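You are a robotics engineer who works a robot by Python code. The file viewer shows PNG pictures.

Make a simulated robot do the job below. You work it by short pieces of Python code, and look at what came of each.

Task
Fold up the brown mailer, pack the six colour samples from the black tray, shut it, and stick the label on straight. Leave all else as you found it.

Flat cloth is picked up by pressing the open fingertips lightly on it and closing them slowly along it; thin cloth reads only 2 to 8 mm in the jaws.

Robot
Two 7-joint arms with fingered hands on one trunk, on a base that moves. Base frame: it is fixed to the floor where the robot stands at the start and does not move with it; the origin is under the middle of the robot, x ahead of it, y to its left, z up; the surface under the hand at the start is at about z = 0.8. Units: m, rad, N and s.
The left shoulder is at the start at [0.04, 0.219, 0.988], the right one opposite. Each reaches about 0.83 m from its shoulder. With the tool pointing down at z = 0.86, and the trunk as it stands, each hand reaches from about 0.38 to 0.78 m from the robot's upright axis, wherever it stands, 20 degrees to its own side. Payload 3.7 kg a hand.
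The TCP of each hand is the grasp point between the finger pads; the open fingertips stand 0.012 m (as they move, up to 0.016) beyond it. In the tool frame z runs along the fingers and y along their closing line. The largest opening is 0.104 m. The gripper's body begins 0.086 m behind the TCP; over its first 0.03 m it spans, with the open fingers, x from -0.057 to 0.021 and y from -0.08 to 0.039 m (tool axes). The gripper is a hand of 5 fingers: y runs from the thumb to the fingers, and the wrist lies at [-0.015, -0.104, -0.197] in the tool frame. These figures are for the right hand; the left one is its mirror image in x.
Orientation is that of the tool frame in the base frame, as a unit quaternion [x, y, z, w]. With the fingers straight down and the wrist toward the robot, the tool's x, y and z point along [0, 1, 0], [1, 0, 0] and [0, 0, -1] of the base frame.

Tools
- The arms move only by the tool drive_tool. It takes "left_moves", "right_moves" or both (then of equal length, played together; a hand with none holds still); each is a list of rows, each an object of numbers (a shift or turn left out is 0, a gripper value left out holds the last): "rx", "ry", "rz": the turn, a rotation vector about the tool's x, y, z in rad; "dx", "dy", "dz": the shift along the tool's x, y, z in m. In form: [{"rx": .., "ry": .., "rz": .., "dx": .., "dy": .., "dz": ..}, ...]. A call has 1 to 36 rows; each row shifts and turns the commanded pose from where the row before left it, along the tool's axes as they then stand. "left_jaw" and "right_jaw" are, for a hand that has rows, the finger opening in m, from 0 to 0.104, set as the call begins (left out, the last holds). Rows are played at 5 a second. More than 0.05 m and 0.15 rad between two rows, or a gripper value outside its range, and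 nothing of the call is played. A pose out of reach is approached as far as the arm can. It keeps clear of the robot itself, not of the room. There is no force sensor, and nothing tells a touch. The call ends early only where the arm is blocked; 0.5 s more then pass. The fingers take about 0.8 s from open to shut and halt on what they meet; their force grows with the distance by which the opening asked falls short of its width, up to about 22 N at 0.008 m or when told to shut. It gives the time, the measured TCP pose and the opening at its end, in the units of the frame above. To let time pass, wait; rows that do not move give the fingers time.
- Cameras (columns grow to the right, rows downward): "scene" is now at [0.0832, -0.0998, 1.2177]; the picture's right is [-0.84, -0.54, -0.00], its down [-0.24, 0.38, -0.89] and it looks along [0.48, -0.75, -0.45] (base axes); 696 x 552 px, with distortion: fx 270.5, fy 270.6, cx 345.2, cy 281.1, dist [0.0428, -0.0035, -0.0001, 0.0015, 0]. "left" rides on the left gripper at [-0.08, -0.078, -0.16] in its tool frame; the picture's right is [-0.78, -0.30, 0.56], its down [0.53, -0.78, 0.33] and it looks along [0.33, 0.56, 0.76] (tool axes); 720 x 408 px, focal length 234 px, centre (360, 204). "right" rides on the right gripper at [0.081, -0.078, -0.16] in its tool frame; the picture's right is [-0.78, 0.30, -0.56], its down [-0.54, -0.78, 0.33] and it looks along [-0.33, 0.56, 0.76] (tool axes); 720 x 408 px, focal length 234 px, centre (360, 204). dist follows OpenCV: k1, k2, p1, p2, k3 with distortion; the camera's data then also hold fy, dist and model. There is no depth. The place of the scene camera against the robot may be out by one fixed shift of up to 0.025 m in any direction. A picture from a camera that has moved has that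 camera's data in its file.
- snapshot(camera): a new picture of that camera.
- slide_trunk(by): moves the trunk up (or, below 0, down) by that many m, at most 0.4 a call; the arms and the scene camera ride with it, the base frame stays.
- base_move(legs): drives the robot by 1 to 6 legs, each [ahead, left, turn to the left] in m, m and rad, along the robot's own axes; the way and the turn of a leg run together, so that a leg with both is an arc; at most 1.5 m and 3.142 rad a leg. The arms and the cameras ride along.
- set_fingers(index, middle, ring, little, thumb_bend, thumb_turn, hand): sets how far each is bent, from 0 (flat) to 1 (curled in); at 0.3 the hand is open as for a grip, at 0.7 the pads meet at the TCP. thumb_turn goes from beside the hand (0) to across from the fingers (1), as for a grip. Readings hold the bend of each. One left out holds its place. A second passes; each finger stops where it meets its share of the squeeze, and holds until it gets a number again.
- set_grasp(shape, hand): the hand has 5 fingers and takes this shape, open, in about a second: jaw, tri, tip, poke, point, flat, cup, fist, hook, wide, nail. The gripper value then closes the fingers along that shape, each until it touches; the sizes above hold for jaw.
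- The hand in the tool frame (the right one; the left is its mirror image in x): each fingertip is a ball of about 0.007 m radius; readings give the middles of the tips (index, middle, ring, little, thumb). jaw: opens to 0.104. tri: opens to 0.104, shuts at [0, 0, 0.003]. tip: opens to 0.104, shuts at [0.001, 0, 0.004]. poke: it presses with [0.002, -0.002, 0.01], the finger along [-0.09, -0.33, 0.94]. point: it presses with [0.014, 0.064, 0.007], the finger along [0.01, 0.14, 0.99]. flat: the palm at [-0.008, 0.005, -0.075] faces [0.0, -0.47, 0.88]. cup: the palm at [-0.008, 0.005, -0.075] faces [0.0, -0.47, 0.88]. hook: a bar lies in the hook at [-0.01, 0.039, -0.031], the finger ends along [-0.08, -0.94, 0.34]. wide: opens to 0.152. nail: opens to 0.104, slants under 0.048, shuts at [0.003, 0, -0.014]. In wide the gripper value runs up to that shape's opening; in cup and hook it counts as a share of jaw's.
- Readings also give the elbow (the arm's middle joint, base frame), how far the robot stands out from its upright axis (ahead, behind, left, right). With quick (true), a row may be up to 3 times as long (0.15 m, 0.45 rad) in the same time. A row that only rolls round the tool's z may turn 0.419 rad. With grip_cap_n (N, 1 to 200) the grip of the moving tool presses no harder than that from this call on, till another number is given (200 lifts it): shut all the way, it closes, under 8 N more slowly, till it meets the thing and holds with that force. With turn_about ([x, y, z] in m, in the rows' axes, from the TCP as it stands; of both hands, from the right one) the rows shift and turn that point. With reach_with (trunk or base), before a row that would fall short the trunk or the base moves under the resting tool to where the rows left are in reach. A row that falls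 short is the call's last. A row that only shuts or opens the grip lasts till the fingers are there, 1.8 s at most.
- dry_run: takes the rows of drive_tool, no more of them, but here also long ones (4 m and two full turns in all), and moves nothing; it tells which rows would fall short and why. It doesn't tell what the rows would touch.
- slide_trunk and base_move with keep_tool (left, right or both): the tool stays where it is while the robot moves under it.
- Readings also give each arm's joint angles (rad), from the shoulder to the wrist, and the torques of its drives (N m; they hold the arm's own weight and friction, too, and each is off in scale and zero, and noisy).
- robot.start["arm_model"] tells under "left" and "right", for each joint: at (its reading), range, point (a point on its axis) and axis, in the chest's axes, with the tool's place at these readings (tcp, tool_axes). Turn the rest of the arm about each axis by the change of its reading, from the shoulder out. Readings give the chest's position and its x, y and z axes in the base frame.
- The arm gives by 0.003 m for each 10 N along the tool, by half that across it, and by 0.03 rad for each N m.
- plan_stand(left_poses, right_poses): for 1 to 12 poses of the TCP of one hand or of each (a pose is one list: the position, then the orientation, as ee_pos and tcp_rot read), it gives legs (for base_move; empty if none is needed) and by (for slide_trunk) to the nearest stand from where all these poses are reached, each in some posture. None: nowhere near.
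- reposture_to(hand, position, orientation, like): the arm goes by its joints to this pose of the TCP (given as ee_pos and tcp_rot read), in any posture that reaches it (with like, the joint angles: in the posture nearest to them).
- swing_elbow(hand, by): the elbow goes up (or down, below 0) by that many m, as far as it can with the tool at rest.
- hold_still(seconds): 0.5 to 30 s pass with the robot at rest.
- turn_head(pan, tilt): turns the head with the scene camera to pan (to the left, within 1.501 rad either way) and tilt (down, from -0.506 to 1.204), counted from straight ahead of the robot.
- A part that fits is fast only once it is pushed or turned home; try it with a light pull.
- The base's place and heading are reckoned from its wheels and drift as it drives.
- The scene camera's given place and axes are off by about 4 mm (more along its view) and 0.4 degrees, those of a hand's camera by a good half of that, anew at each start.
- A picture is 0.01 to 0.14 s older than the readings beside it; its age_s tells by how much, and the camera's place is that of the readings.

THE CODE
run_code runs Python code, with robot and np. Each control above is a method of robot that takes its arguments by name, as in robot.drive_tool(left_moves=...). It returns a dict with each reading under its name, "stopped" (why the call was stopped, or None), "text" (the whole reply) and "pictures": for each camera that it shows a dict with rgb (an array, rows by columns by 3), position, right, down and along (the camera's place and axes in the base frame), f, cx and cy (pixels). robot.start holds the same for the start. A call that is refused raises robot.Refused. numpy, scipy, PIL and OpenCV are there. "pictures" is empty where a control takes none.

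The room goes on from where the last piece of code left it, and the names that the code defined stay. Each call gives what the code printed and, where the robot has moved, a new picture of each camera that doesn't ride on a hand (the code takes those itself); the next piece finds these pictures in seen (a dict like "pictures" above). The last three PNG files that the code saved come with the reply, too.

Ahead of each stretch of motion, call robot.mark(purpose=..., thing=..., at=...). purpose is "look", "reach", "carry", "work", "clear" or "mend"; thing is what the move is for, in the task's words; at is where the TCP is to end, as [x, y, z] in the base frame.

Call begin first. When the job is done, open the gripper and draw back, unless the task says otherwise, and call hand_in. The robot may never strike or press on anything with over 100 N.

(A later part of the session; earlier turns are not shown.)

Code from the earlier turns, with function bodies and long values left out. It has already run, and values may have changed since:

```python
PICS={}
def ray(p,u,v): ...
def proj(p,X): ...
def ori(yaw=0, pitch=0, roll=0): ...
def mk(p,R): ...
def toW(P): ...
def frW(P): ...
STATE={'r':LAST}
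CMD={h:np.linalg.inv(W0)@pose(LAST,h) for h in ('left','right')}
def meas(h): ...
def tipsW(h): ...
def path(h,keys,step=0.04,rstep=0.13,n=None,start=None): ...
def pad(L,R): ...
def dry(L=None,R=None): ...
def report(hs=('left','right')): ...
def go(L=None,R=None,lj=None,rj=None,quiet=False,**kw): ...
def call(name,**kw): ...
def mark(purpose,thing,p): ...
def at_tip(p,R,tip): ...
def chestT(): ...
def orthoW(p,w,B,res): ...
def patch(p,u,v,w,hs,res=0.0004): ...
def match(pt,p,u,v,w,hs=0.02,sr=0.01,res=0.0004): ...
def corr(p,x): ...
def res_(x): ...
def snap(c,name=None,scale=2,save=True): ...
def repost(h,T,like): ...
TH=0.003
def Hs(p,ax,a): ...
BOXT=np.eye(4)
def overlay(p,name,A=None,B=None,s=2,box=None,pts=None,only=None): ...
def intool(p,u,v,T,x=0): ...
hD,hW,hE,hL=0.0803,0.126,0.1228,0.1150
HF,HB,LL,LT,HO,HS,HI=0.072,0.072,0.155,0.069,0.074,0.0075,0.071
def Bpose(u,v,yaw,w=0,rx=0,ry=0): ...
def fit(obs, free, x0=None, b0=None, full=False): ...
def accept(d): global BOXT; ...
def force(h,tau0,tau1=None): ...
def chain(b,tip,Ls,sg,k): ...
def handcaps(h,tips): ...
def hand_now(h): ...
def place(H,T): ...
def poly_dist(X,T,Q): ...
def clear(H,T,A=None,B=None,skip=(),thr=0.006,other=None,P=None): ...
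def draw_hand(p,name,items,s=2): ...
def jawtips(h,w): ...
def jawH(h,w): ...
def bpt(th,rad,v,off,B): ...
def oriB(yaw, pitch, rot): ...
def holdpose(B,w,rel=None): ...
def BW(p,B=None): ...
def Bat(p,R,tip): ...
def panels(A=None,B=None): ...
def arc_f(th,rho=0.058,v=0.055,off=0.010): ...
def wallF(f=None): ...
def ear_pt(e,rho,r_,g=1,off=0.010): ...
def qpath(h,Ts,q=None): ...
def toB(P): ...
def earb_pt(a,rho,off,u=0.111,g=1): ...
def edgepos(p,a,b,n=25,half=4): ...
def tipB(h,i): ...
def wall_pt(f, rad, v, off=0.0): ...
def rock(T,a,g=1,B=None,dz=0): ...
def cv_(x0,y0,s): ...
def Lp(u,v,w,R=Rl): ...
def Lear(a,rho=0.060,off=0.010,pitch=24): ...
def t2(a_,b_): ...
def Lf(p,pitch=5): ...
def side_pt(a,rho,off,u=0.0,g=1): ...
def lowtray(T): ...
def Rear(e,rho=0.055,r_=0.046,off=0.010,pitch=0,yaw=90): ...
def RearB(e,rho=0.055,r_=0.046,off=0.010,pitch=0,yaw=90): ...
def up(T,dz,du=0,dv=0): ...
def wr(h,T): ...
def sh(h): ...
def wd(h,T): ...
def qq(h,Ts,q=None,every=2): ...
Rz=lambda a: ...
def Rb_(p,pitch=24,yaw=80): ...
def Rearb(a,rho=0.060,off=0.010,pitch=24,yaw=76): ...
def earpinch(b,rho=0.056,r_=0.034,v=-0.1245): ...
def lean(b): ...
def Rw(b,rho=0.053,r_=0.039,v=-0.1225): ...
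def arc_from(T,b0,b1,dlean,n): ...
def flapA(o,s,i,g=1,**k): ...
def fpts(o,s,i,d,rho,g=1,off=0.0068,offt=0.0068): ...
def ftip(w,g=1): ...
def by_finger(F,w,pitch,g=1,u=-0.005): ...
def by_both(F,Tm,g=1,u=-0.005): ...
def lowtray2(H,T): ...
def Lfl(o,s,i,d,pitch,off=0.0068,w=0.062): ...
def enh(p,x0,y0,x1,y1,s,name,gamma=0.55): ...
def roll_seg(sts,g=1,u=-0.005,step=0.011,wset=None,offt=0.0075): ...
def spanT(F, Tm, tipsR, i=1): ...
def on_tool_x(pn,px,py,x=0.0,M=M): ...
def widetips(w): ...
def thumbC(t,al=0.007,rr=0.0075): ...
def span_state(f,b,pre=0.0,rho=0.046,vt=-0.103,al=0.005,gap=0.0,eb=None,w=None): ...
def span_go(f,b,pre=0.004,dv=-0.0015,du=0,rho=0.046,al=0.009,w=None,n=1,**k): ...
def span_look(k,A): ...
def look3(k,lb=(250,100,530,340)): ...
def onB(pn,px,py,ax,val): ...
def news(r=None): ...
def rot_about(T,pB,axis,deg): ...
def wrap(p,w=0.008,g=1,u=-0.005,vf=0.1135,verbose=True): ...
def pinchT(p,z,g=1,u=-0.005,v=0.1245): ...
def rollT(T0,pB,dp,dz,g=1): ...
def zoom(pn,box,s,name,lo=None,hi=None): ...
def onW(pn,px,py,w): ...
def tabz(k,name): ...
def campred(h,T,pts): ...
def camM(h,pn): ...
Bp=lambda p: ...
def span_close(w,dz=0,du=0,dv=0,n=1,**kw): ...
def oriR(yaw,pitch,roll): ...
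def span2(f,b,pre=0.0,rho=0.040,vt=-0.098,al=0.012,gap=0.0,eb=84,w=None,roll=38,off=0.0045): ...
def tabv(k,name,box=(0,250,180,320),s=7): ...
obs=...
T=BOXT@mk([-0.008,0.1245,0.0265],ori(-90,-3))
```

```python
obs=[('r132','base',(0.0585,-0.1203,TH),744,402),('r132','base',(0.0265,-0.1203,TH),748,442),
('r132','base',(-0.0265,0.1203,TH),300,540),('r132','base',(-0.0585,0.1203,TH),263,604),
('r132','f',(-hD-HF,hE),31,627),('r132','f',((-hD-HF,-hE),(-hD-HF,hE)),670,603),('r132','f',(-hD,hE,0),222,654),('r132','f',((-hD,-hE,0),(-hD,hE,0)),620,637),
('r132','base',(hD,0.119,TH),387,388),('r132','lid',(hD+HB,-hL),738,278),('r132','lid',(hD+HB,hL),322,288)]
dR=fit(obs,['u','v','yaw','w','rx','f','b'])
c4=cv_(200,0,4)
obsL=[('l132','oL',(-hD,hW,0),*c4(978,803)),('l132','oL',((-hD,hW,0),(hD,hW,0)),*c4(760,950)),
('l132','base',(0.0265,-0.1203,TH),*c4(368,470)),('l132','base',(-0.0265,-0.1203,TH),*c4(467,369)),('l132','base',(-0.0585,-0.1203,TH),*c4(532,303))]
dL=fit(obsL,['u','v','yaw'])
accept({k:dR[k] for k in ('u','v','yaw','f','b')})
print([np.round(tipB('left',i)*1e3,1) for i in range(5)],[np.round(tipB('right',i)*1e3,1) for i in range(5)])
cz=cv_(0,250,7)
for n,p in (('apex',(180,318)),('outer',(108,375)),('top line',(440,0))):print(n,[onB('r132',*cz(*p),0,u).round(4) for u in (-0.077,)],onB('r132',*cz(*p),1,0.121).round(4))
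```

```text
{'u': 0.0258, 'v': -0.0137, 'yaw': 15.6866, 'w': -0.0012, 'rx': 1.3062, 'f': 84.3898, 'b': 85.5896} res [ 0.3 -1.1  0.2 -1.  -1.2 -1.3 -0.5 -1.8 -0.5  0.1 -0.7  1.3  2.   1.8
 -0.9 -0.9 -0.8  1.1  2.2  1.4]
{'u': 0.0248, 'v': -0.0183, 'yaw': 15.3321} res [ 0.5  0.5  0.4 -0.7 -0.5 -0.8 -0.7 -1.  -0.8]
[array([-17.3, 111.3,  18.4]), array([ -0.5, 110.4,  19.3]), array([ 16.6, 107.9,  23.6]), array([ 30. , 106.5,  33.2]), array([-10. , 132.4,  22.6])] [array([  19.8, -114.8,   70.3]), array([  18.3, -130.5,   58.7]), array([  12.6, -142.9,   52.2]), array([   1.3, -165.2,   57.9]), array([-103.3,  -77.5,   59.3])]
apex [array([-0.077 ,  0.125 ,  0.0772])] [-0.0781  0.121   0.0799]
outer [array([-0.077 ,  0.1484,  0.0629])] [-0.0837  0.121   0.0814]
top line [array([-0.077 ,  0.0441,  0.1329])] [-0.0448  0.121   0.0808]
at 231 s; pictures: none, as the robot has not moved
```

```python
accept({'u':0.0255,'v':-0.015,'yaw':15.6})
PK=np.array([0.0026,0.0003,0.0034])
Tpr=Bat([-0.056,0.1215,0.090],ori(0,19),PK)
Tv=BOXT@mk([-0.045,-0.07,0.112],oriR(-8,6,24))
mark('reach','top of the left inner wall of the mailer',Tpr[:3,3])
HLn=(hand_now('left'),meas('left'))
P1=path('right',[up(CMD['right'],0.022),Tv],step=0.025)
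for T in P1:print((np.linalg.inv(BOXT)@T)[:3,3].round(3),clear(hand_now('right'),T,other=HLn))
P2=path('right',[BOXT@mk([-0.072,0.04,0.118],oriR(-2,16,5)),up(Tpr,0.012),up(Tpr,0.005)],step=0.035,start=Tv)
dry(R=P1+P2);qq('right',P1+P2)
go(R=P1,quiet=True)
r=call('set_grasp',shape='poke',hand='right');print(np.round(r['right_fingertips'],4),r['right_bend'])
for T in P2:print((np.linalg.inv(BOXT)@T)[:3,3].round(3),clear(hand_now('right'),T,other=HLn))
snap('right','r133',save=False);enh(PICS['r133'],0,0,720,408,2,'o2',0.55)
```

```text
[-0.04  -0.096  0.082] {'t2-f': 6, 'm2-ebR': 4, 'r2-ebR': -1}
[-0.041 -0.09   0.102] {}
[-0.043 -0.08   0.11 ] {}
[-0.045 -0.07   0.112] {}
every row is in reach
right fingertips at the last pose, as now bent (base frame): [[0.4, -0.458, 0.923], [0.403, -0.476, 0.924], [0.401, -0.492, 0.926], [0.393, -0.508, 0.944], [0.278, -0.467, 0.882]]
0 [ 0.013 -0.119  0.081] wd 0.345 [ 1.29  1.08 -1.57  2.08  0.91 -0.55  1.4 ]  margin 0.43
2 [ 0.005 -0.104  0.109] wd 0.331 [ 1.42  1.04 -1.58  2.13  0.99 -0.7   1.28]  margin 0.38
4 [-0.02  -0.07   0.114] wd 0.291 [ 1.46  0.93 -1.59  2.28  0.77 -0.93  1.37]  margin 0.23
6 [-0.052 -0.009  0.116] wd 0.254 [ 1.46  0.65 -1.63  2.42  0.52 -1.34  1.55]  margin 0.09
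8 [-0.06   0.06   0.113] wd 0.275 [ 1.45  0.32 -1.67  2.34  0.43 -1.59  1.63]  margin 0.17
9 [-0.062  0.084  0.097] wd 0.292 [ 1.42  0.21 -1.72  2.28  0.37 -1.63  1.66]  margin 0.23
[[ 0.0019  0.0042  0.004 ]
 [-0.0087 -0.0045 -0.0429]
 [-0.025  -0.0071 -0.053 ]
 [-0.0385 -0.0092 -0.0569]
 [ 0.0122  0.0002 -0.0373]] [0.69, 0.9, 0.93, 0.93, 1.0, 0.93]
[-0.059 -0.041  0.116] {}
[-0.069 -0.008  0.118] {}
[-0.073  0.026  0.118] {}
[-0.069  0.061  0.117] {}
[-0.062  0.095  0.114] {'i2-other.palm': 17}
[-0.057  0.119  0.098] {'i1-other.palm': 5}
at 234 s; pictures: scene, o2.png
```

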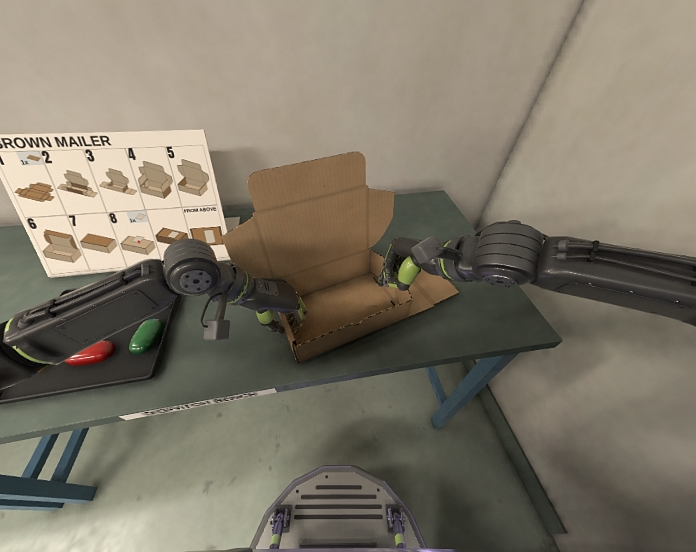

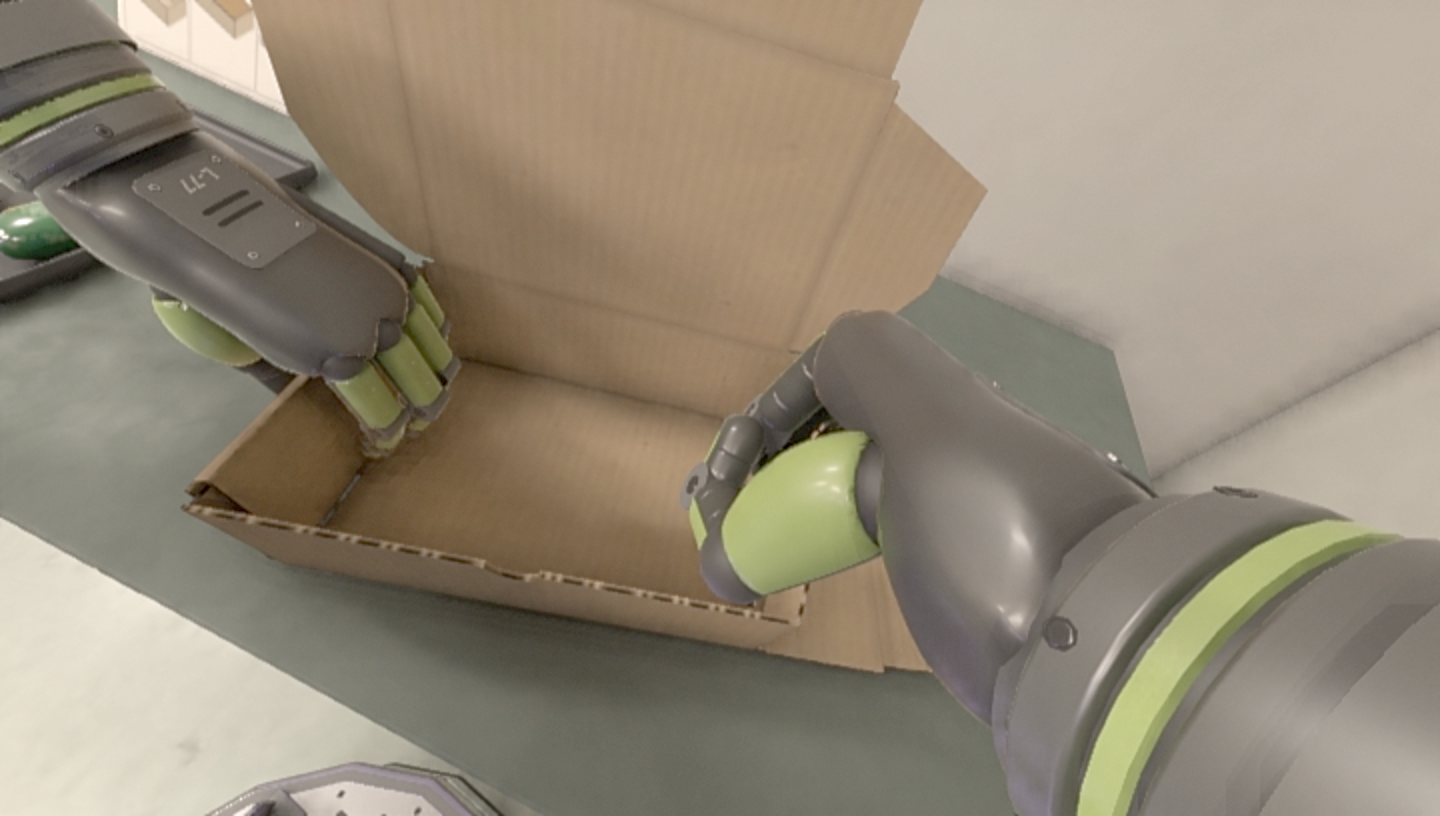

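```python
PK=np.array([0.002,0.002,0.004])
Tpr=Bat([-0.060,0.1215,0.090],ori(0,21),PK)
P2=path('right',[BOXT@mk([-0.074,0.04,0.118],oriR(-2,17,5)),up(Tpr,0.012),up(Tpr,0.003)],step=0.035)
L=[up(CMD['left'],-0.005*s) for s in np.linspace(0,1,len(P2)+1)[1:]]
go(L=L,R=P2);news()
print(np.round(STATE['r']['right_fingertips'][0],4),np.round(tipB('right',0)*1e3,1),[np.round(tipB('left',i)*1e3,1) for i in (0,1,4)])
snap('right','r134',save=False);snap('left','l134',save=False);enh(PICS['r134'],180,60,540,408,2.8,'o2',0.55)
overlay(PICS['l134'],'o3',None,s=5,box=(300,60,520,260),only=['sL','oL'],pts=tipsW('right')[:1])
```

```text
left pos [-0.0177  0.1094  0.0194] err mm [-0.8  0.6  2.4] rot 0.01 w 0.0164 q [ 0.92  0.85 -1.09  2.02  1.28 -1.12 -0.19] elb [-0.15  0.47  0.19]
   tips [[-20.1, 92.5, 15.8], [-4.4, 97.5, 17.0], [13.8, 97.0, 20.3], [27.0, 99.3, 29.9], [-18.9, 114.1, 18.9]]
right pos [-0.0672  0.0865  0.0993] err mm [0.4 3.4 4.8] rot 0.011 w 0.0001 q [ 1.39  0.2  -1.73  2.31  0.3  -1.69  1.67] elb [-0.13 -0.25  0.26]
   tips [[-67.1, 90.4, 96.9], [-84.7, 72.0, 141.8], [-86.1, 55.0, 147.5], [-87.3, 43.2, 154.7], [-85.9, 88.2, 136.3]]
[0.0038 0.0002 0.0027] [-60.8 126.4  98.4] [array([-15. , 115.8,  17.3]), array([  1.5, 116.4,  18.5]), array([ -8. , 136.3,  20.4])]
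at 236 s; pictures: scene, o2.png, o3.png
```

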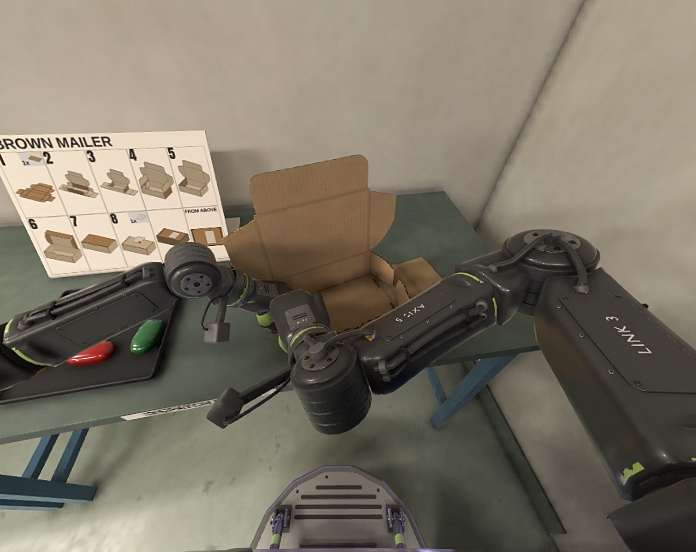

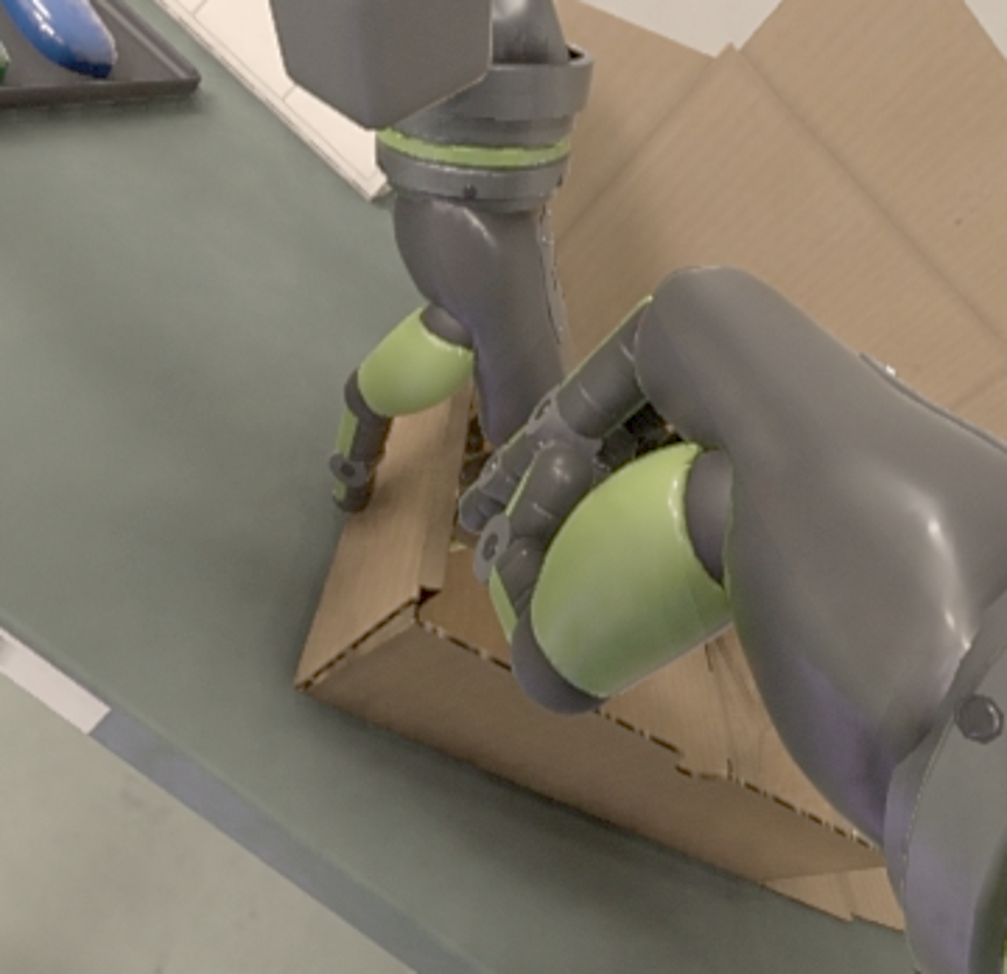

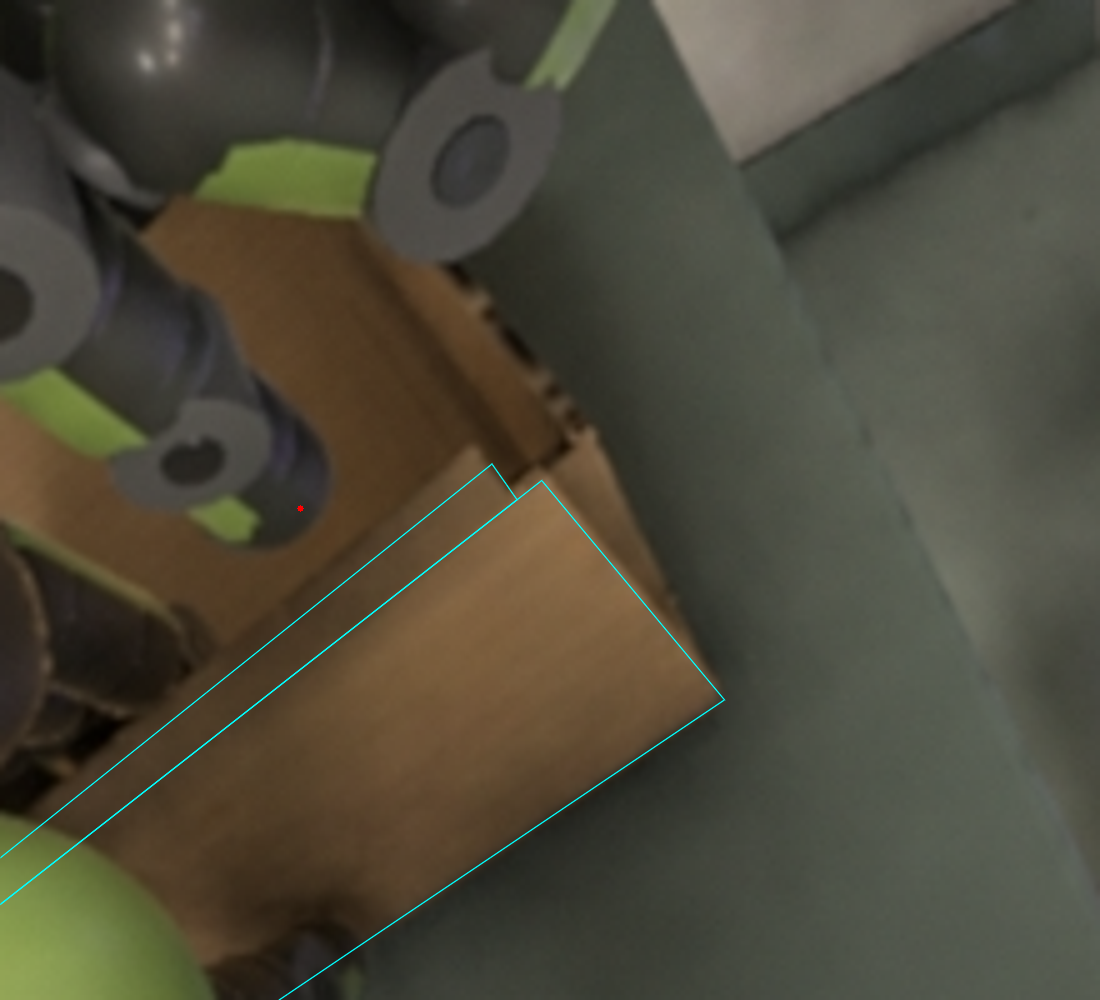

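```python
c=cv_(180,60,2.8);c5=cv_(300,60,5)
obs=[('r134','oL',(-hD,hW,0),*c(296,686)),('r134','oL',((-hD,hW,0),(hD,hW,0)),*c(345,520)),('r134','oL',((-hD,hW,0),(-hD,hW+HO,0)),*c(410,600)),('r134','f',((-hD,-hE,0),(-hD,hE,0)),*c(770,888)),('r134','f',(-hD-HF,hE),*c(418,620)),('r134','f',(-hD-HF,-hE),*c(884,852))][:-1]
dR=fit(obs,['u','v','yaw','f'],{'oL':90})
for w in (0.078,0.080):print([onB('r134',*c(*p),2,w).round(4) for p in ((441,588),(419,587),(466,420))])
print('tip by right cam',onB('r134',*c(480,510),2,0.0984).round(4),'model',np.round((proj(PICS['r134'],frW(tipsW('right')[0]))[0]+0.5-[180,60])*2.8))
def triB(a,b):
    A=np.zeros((3,3));B=np.zeros(3)
    for pn,px,py in (a,b):
        o,dd=ray(PICS[pn],*(np.array([px,py])/2-0.25));o2=toW(o);d2=toW(o+dd)-o2;d2/=np.linalg.norm(d2);M=np.eye(3)-np.outer(d2,d2);A+=M;B+=M@o2
    x=np.linalg.solve(A,B);return (np.linalg.inv(BOXT)@np.r_[x,1])[:3].round(4)
print('spine corner',triB(('r134',*c(441,588)),('l134',*c5(474,447))),'tip',triB(('r134',*c(480,510)),('l134',*c5(275,490))))
print('left cam',onB('l134',*c5(474,447),2,0.079).round(4),onB('l134',*c5(275,490),2,0.0984).round(4))
zoom('r134',(310,210,380,300),11,'o1')
```

```text
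{'u': 0.0276, 'v': -0.013, 'yaw': 16.8434, 'f': 86.7582} res [-1.2  0.5 -0.3  1.5 -0.   1.9  0.4]
[array([-0.0753,  0.1203,  0.078 ]), array([-0.0787,  0.1275,  0.078 ]), array([0.0021, 0.1222, 0.078 ])]
[array([-0.077 ,  0.1214,  0.08  ]), array([-0.0803,  0.1285,  0.08  ]), array([-0.0006,  0.1233,  0.08  ])]
tip by right cam [-0.06    0.1233  0.0984] model [472. 508.]
spine corner [-0.077   0.121   0.0808] tip [-0.0597  0.123   0.0984]
left cam [-0.0767  0.1185  0.079 ] [-0.0595  0.1225  0.0984]
at 236 s; pictures: o1.png
```

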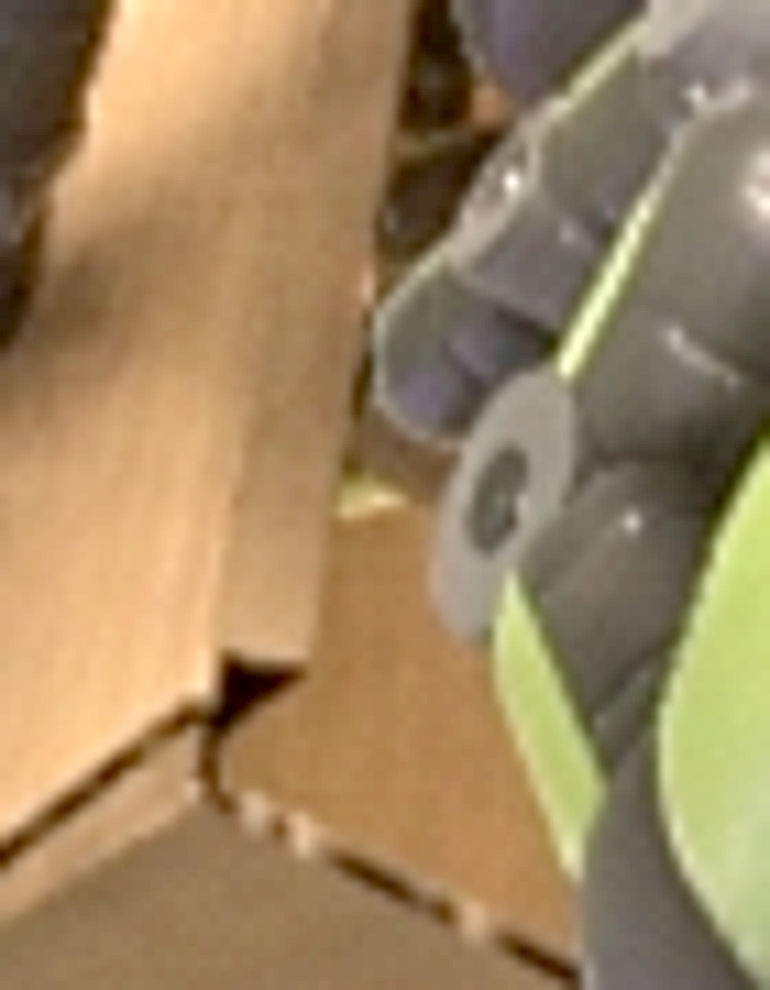

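```python
TAU0=STATE['r']['right_joint torques']
def press(dz,n=2,k=None,dv=0,du=0,h='right',**kw):
    d=BOXT[:3,:3]@[du,dv,dz];T=up(CMD[h],d[2],d[0],d[1]);P=path(h,[T],n=n,step=0.012)
    go(R=P,quiet=True,**kw) if h=='right' else go(L=P,quiet=True,**kw)
    news();M=meas(h);print('err',np.round((M[:3,3]-T[:3,3])*1e3,1),'tip',np.round(tipB(h,0)*1e3,1),'tool',np.round(np.array(STATE['r'][h+'_fingertips'][0])*1e3,1),'F',np.round(force(h,TAU0),1))
mark('work','top of the left inner wall of the mailer (press it home)',up(Tpr,-0.006)[:3,3])
go(L=[CMD['left']],R=[up(CMD['right'],-0.008)],grip_cap_n=8,quiet=True)
press(-0.012)
snap('right','r135',save=False);snap('left','l135',save=False);zoom('r135',(310,210,380,300),11,'o1');enh(PICS['l135'],300,80,480,240,6,'o2',0.6)
```

```text
err [-0.7  0.4  9.2] tip [-62.8 122.1  82.5] tool [2.  0.  2.9] F [ -1.7  -3.2 -11.8]
at 237 s; pictures: scene, o1.png, o2.png
```

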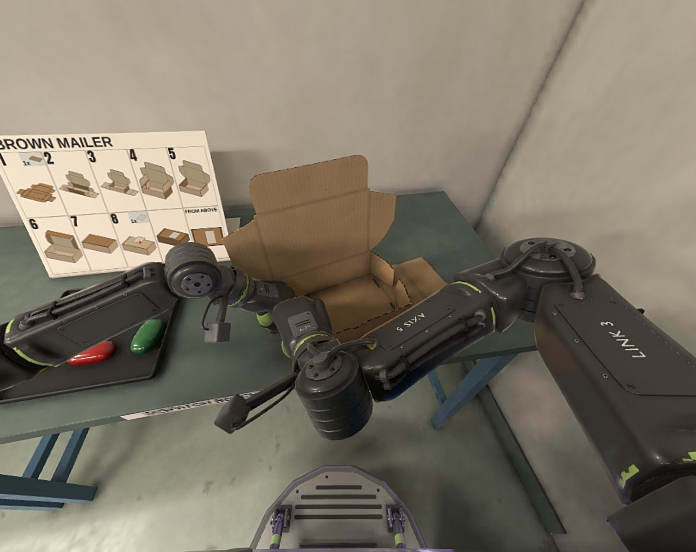

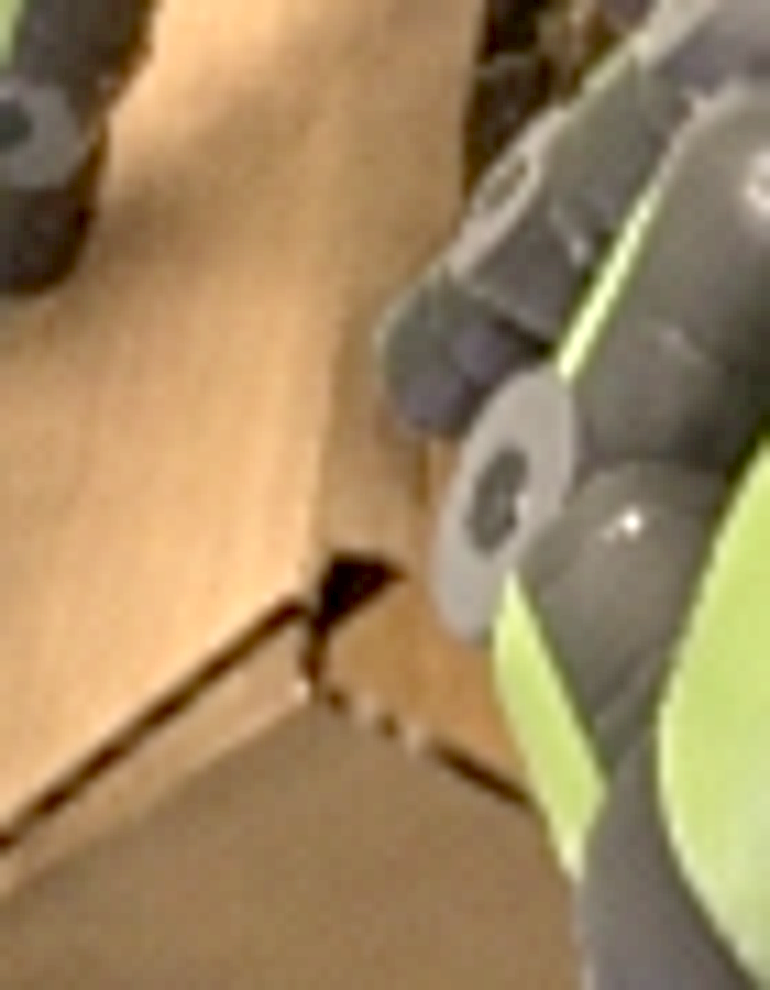

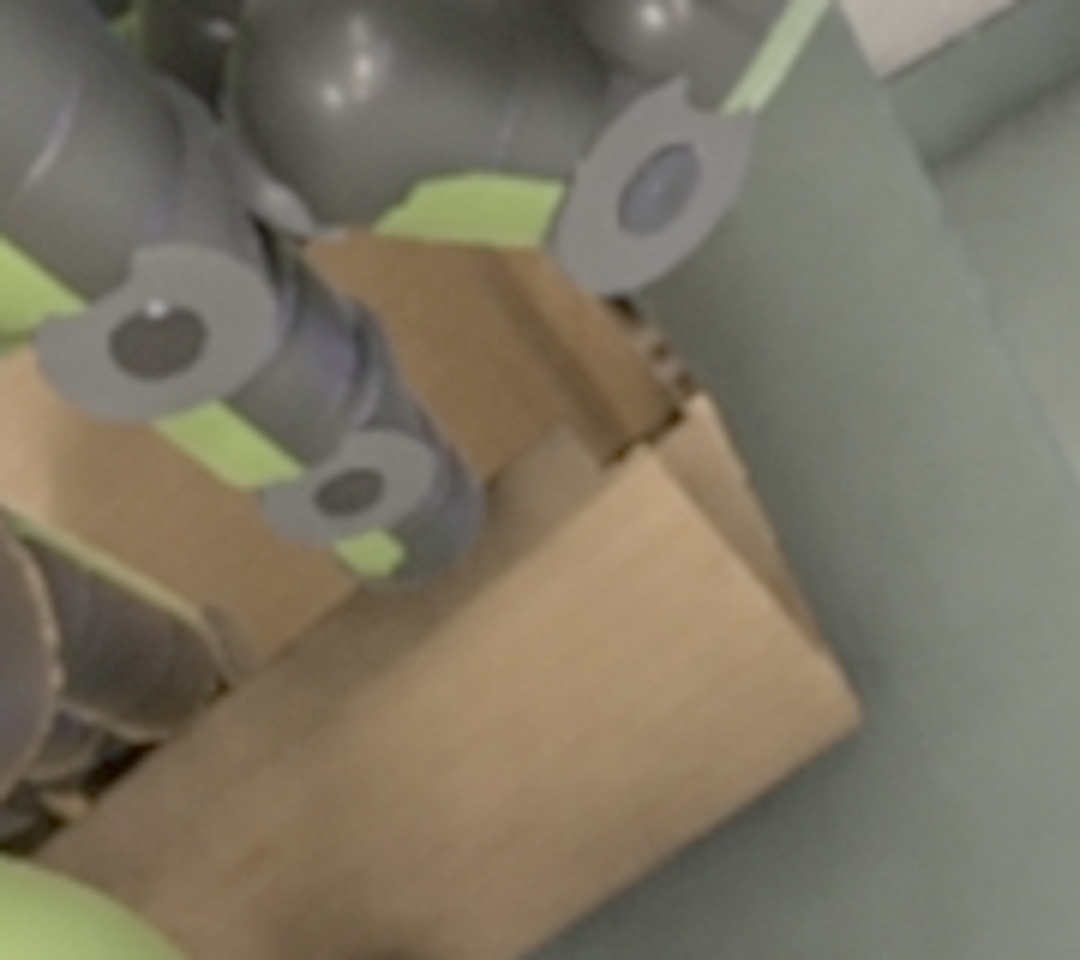

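```python
press(-0.007,dv=0.001)
go(L=[CMD['left'],CMD['left']],grip_cap_n=200,quiet=True);news();print([np.round(tipB('left',i)*1e3,1) for i in (0,1,4)],STATE['r']['left_gripper_width'],np.round(tipB('right',0)*1e3,1))
snap('right','r136',save=False);snap('left','l136',save=False);zoom('r136',(310,210,380,300),11,'o1');enh(PICS['l136'],300,80,480,240,6,'o2',0.6)
```

```text
err [-1.  -0.6 16.6] tip [-63.3 122.2  82.9] tool [2.  0.  2.9] F [ -1.5   1.5 -23.5]
[array([-15.5, 115.6,  17.6]), array([  1.7, 115.8,  18.4]), array([ -7.8, 135.9,  18.9])] 0.0145 [-63.8 122.4  83. ]
at 239 s; pictures: scene, o1.png, o2.png
```

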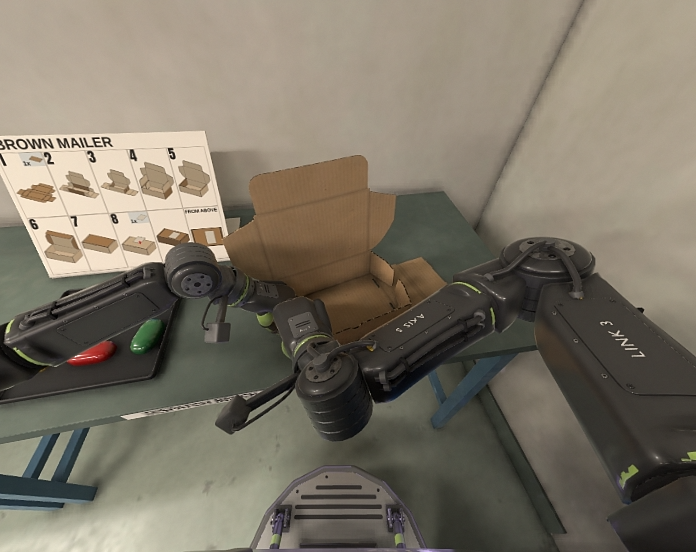

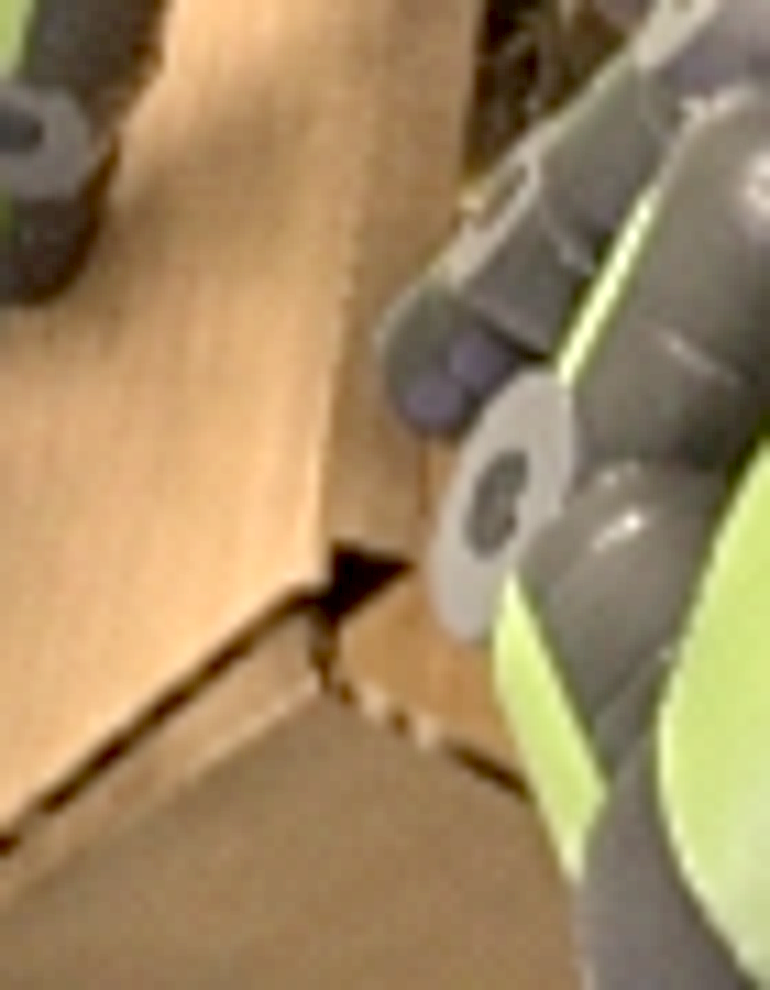

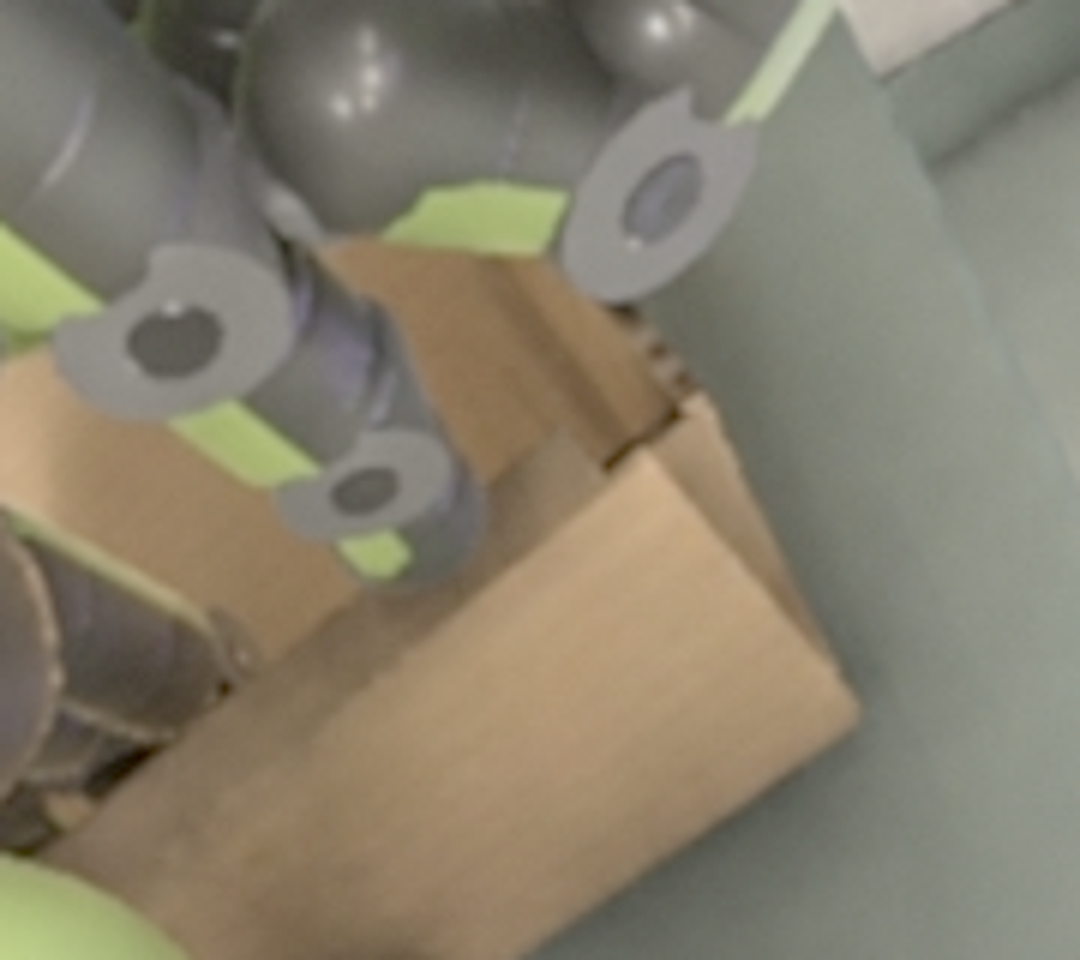

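```python
Tv=BOXT@mk([-0.06,-0.02,0.118],oriR(5,12,22))
mark('clear','left inner wall of the mailer (see that it holds)',Tv[:3,3])
M=meas('right');P=[up(M,-0.004),up(M,0.012)];P+=path('right',[up(M,0.03,*(BOXT[:2,:2]@[-0.004,-0.03])),Tv],step=0.035,start=P[-1])
go(R=P[:2],quiet=True)
go(L=[up(CMD['left'],0.002)],R=P[2:],lj=0.04);news()
snap('right','r137',save=False);snap('left','l137',save=False);snap('scene','s137',save=False)
enh(PICS['r137'],0,0,720,408,2,'o2',0.55);zoom('r137',(120,170,280,310),7,'o1');enh(PICS['l137'],250,60,530,340,3.6,'o3',0.6)
```

```text
left pos [-0.017   0.1078  0.02  ] err mm [-0.1 -1.   1. ] rot 0.007 w 0.0387 q [ 0.92  0.85 -1.09  2.02  1.29 -1.12 -0.19] elb [-0.15  0.47  0.19]
   tips [[-16.8, 79.9, 14.7], [-0.6, 83.9, 14.7], [15.6, 86.4, 18.6], [30.1, 88.1, 31.1], [-22.9, 135.4, 17.4]]
right pos [-0.028  -0.051   0.1218] err mm [-1.1 -0.6  5.3] rot 0.011 w 0.0001 q [ 1.53  0.96 -1.69  2.24  0.89 -0.65  1.2 ] elb [-0.27 -0.44  0.3 ]
   tips [[-28.8, -47.1, 120.8], [-30.4, -80.0, 160.2], [-27.6, -97.9, 160.2], [-24.9, -111.1, 163.3], [-36.1, -63.9, 161.3]]
at 242 s; pictures: scene, o2.png, o1.png, o3.png
```

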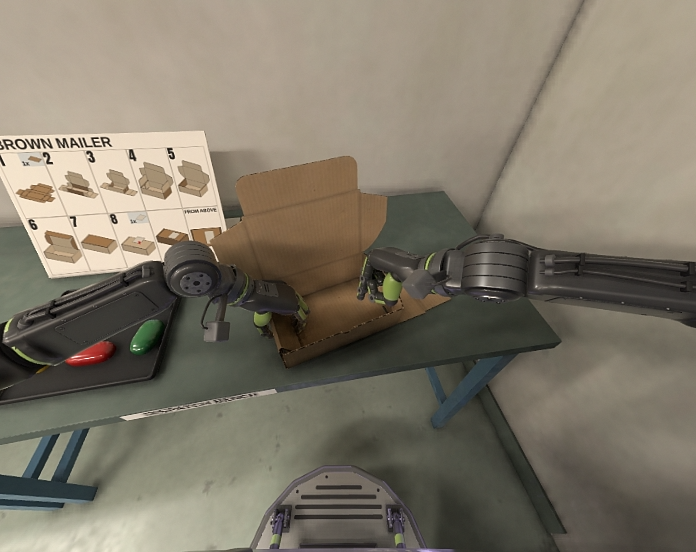

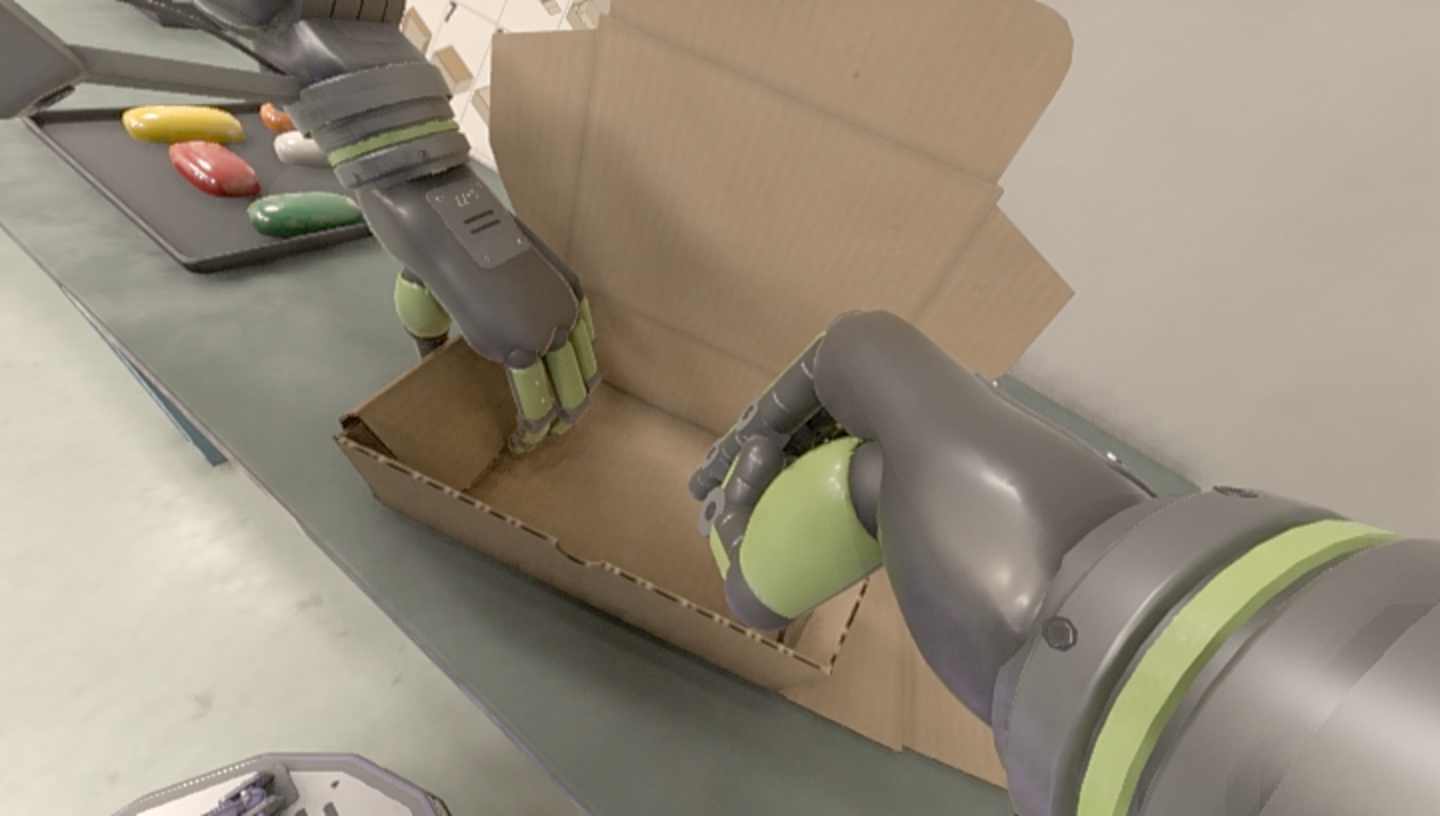

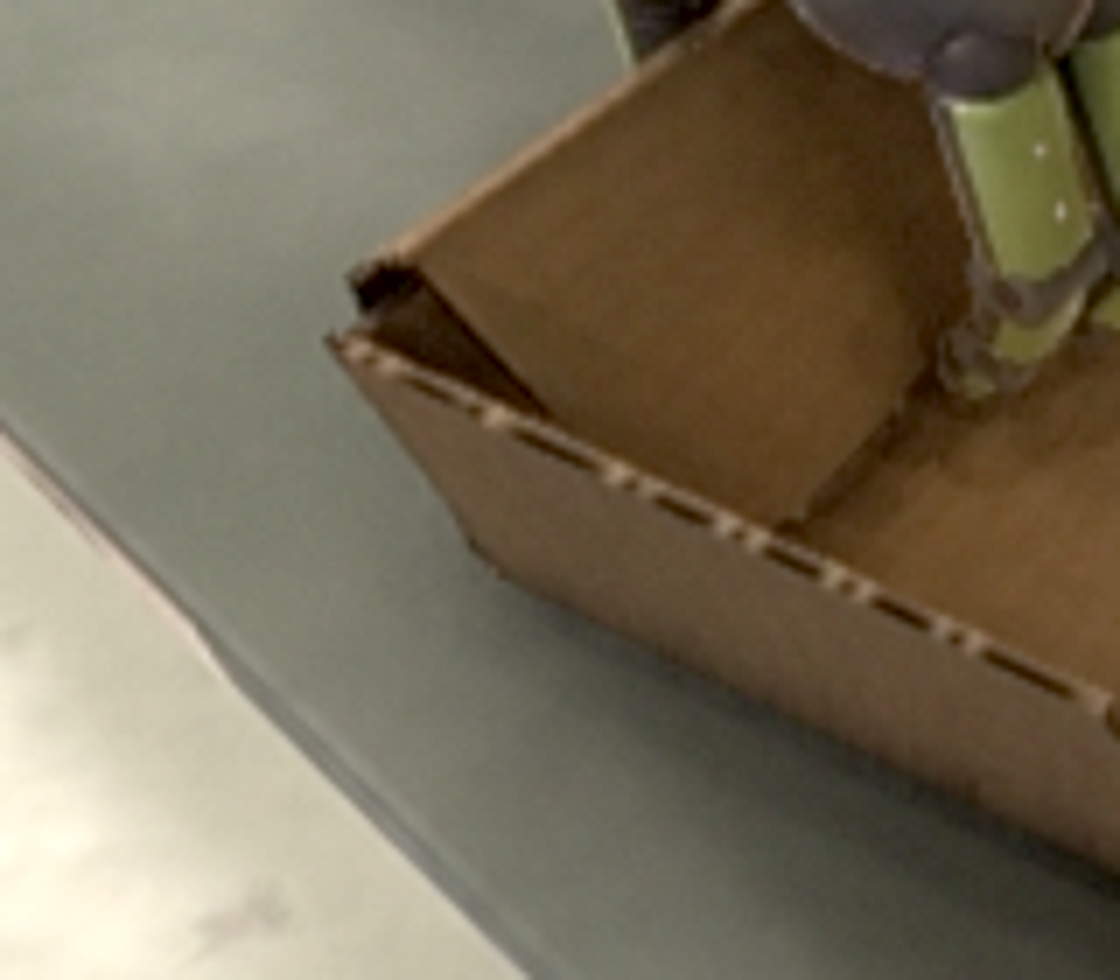

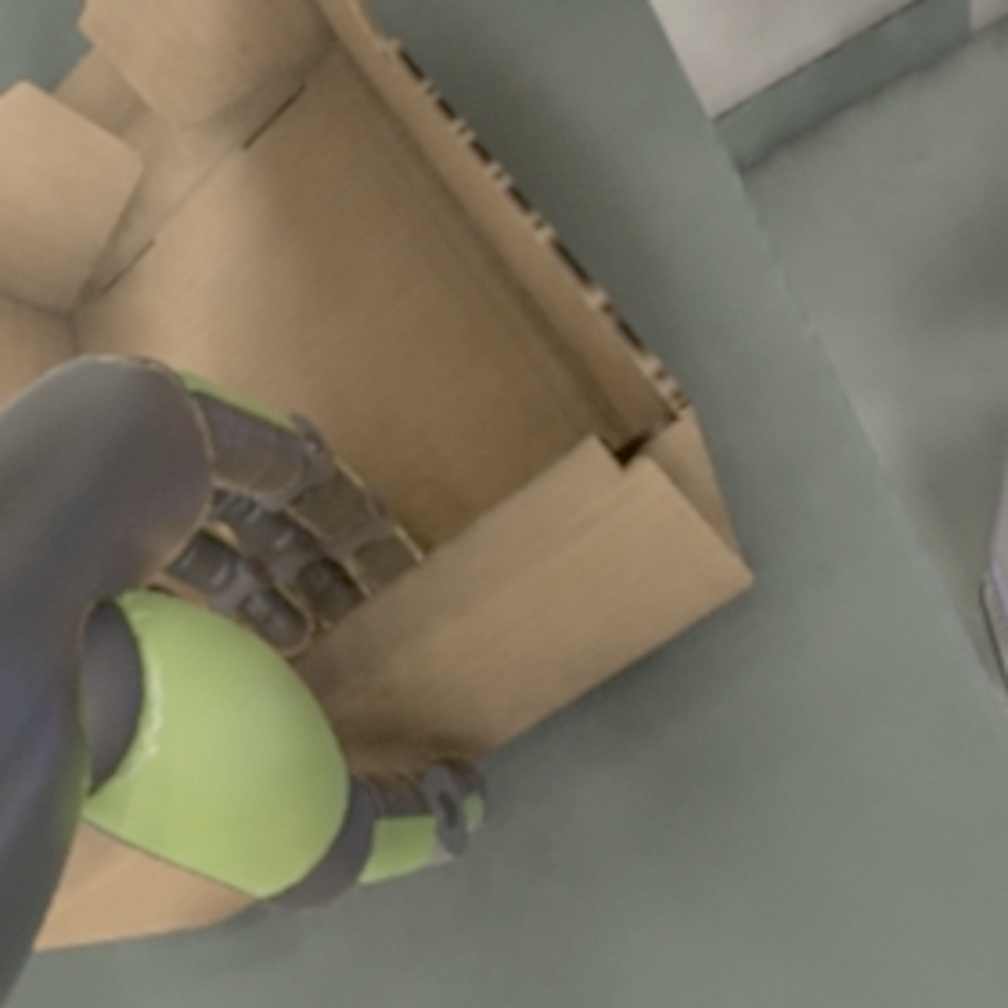

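```python
import inspect
snap('right','r138');snap('left','l138');snap('scene','s138')
report()
```

```text
left pos [-0.017   0.1078  0.02  ] err mm [-0.1 -1.   1. ] rot 0.007 w 0.0387 q [ 0.92  0.85 -1.09  2.02  1.29 -1.12 -0.19] elb [-0.15  0.47  0.19]
   tips [[-16.8, 79.9, 14.7], [-0.6, 83.9, 14.7], [15.6, 86.4, 18.6], [30.1, 88.1, 31.1], [-22.9, 135.4, 17.4]]
right pos [-0.028  -0.051   0.1218] err mm [-1.1 -0.6  5.3] rot 0.011 w 0.0001 q [ 1.53  0.96 -1.69  2.24  0.89 -0.65  1.2 ] elb [-0.27 -0.44  0.3 ]
   tips [[-28.8, -47.1, 120.8], [-30.4, -80.0, 160.2], [-27.6, -97.9, 160.2], [-24.9, -111.1, 163.3], [-36.1, -63.9, 161.3]]
at 242 s; pictures: r138.png, l138.png, s138.png
```

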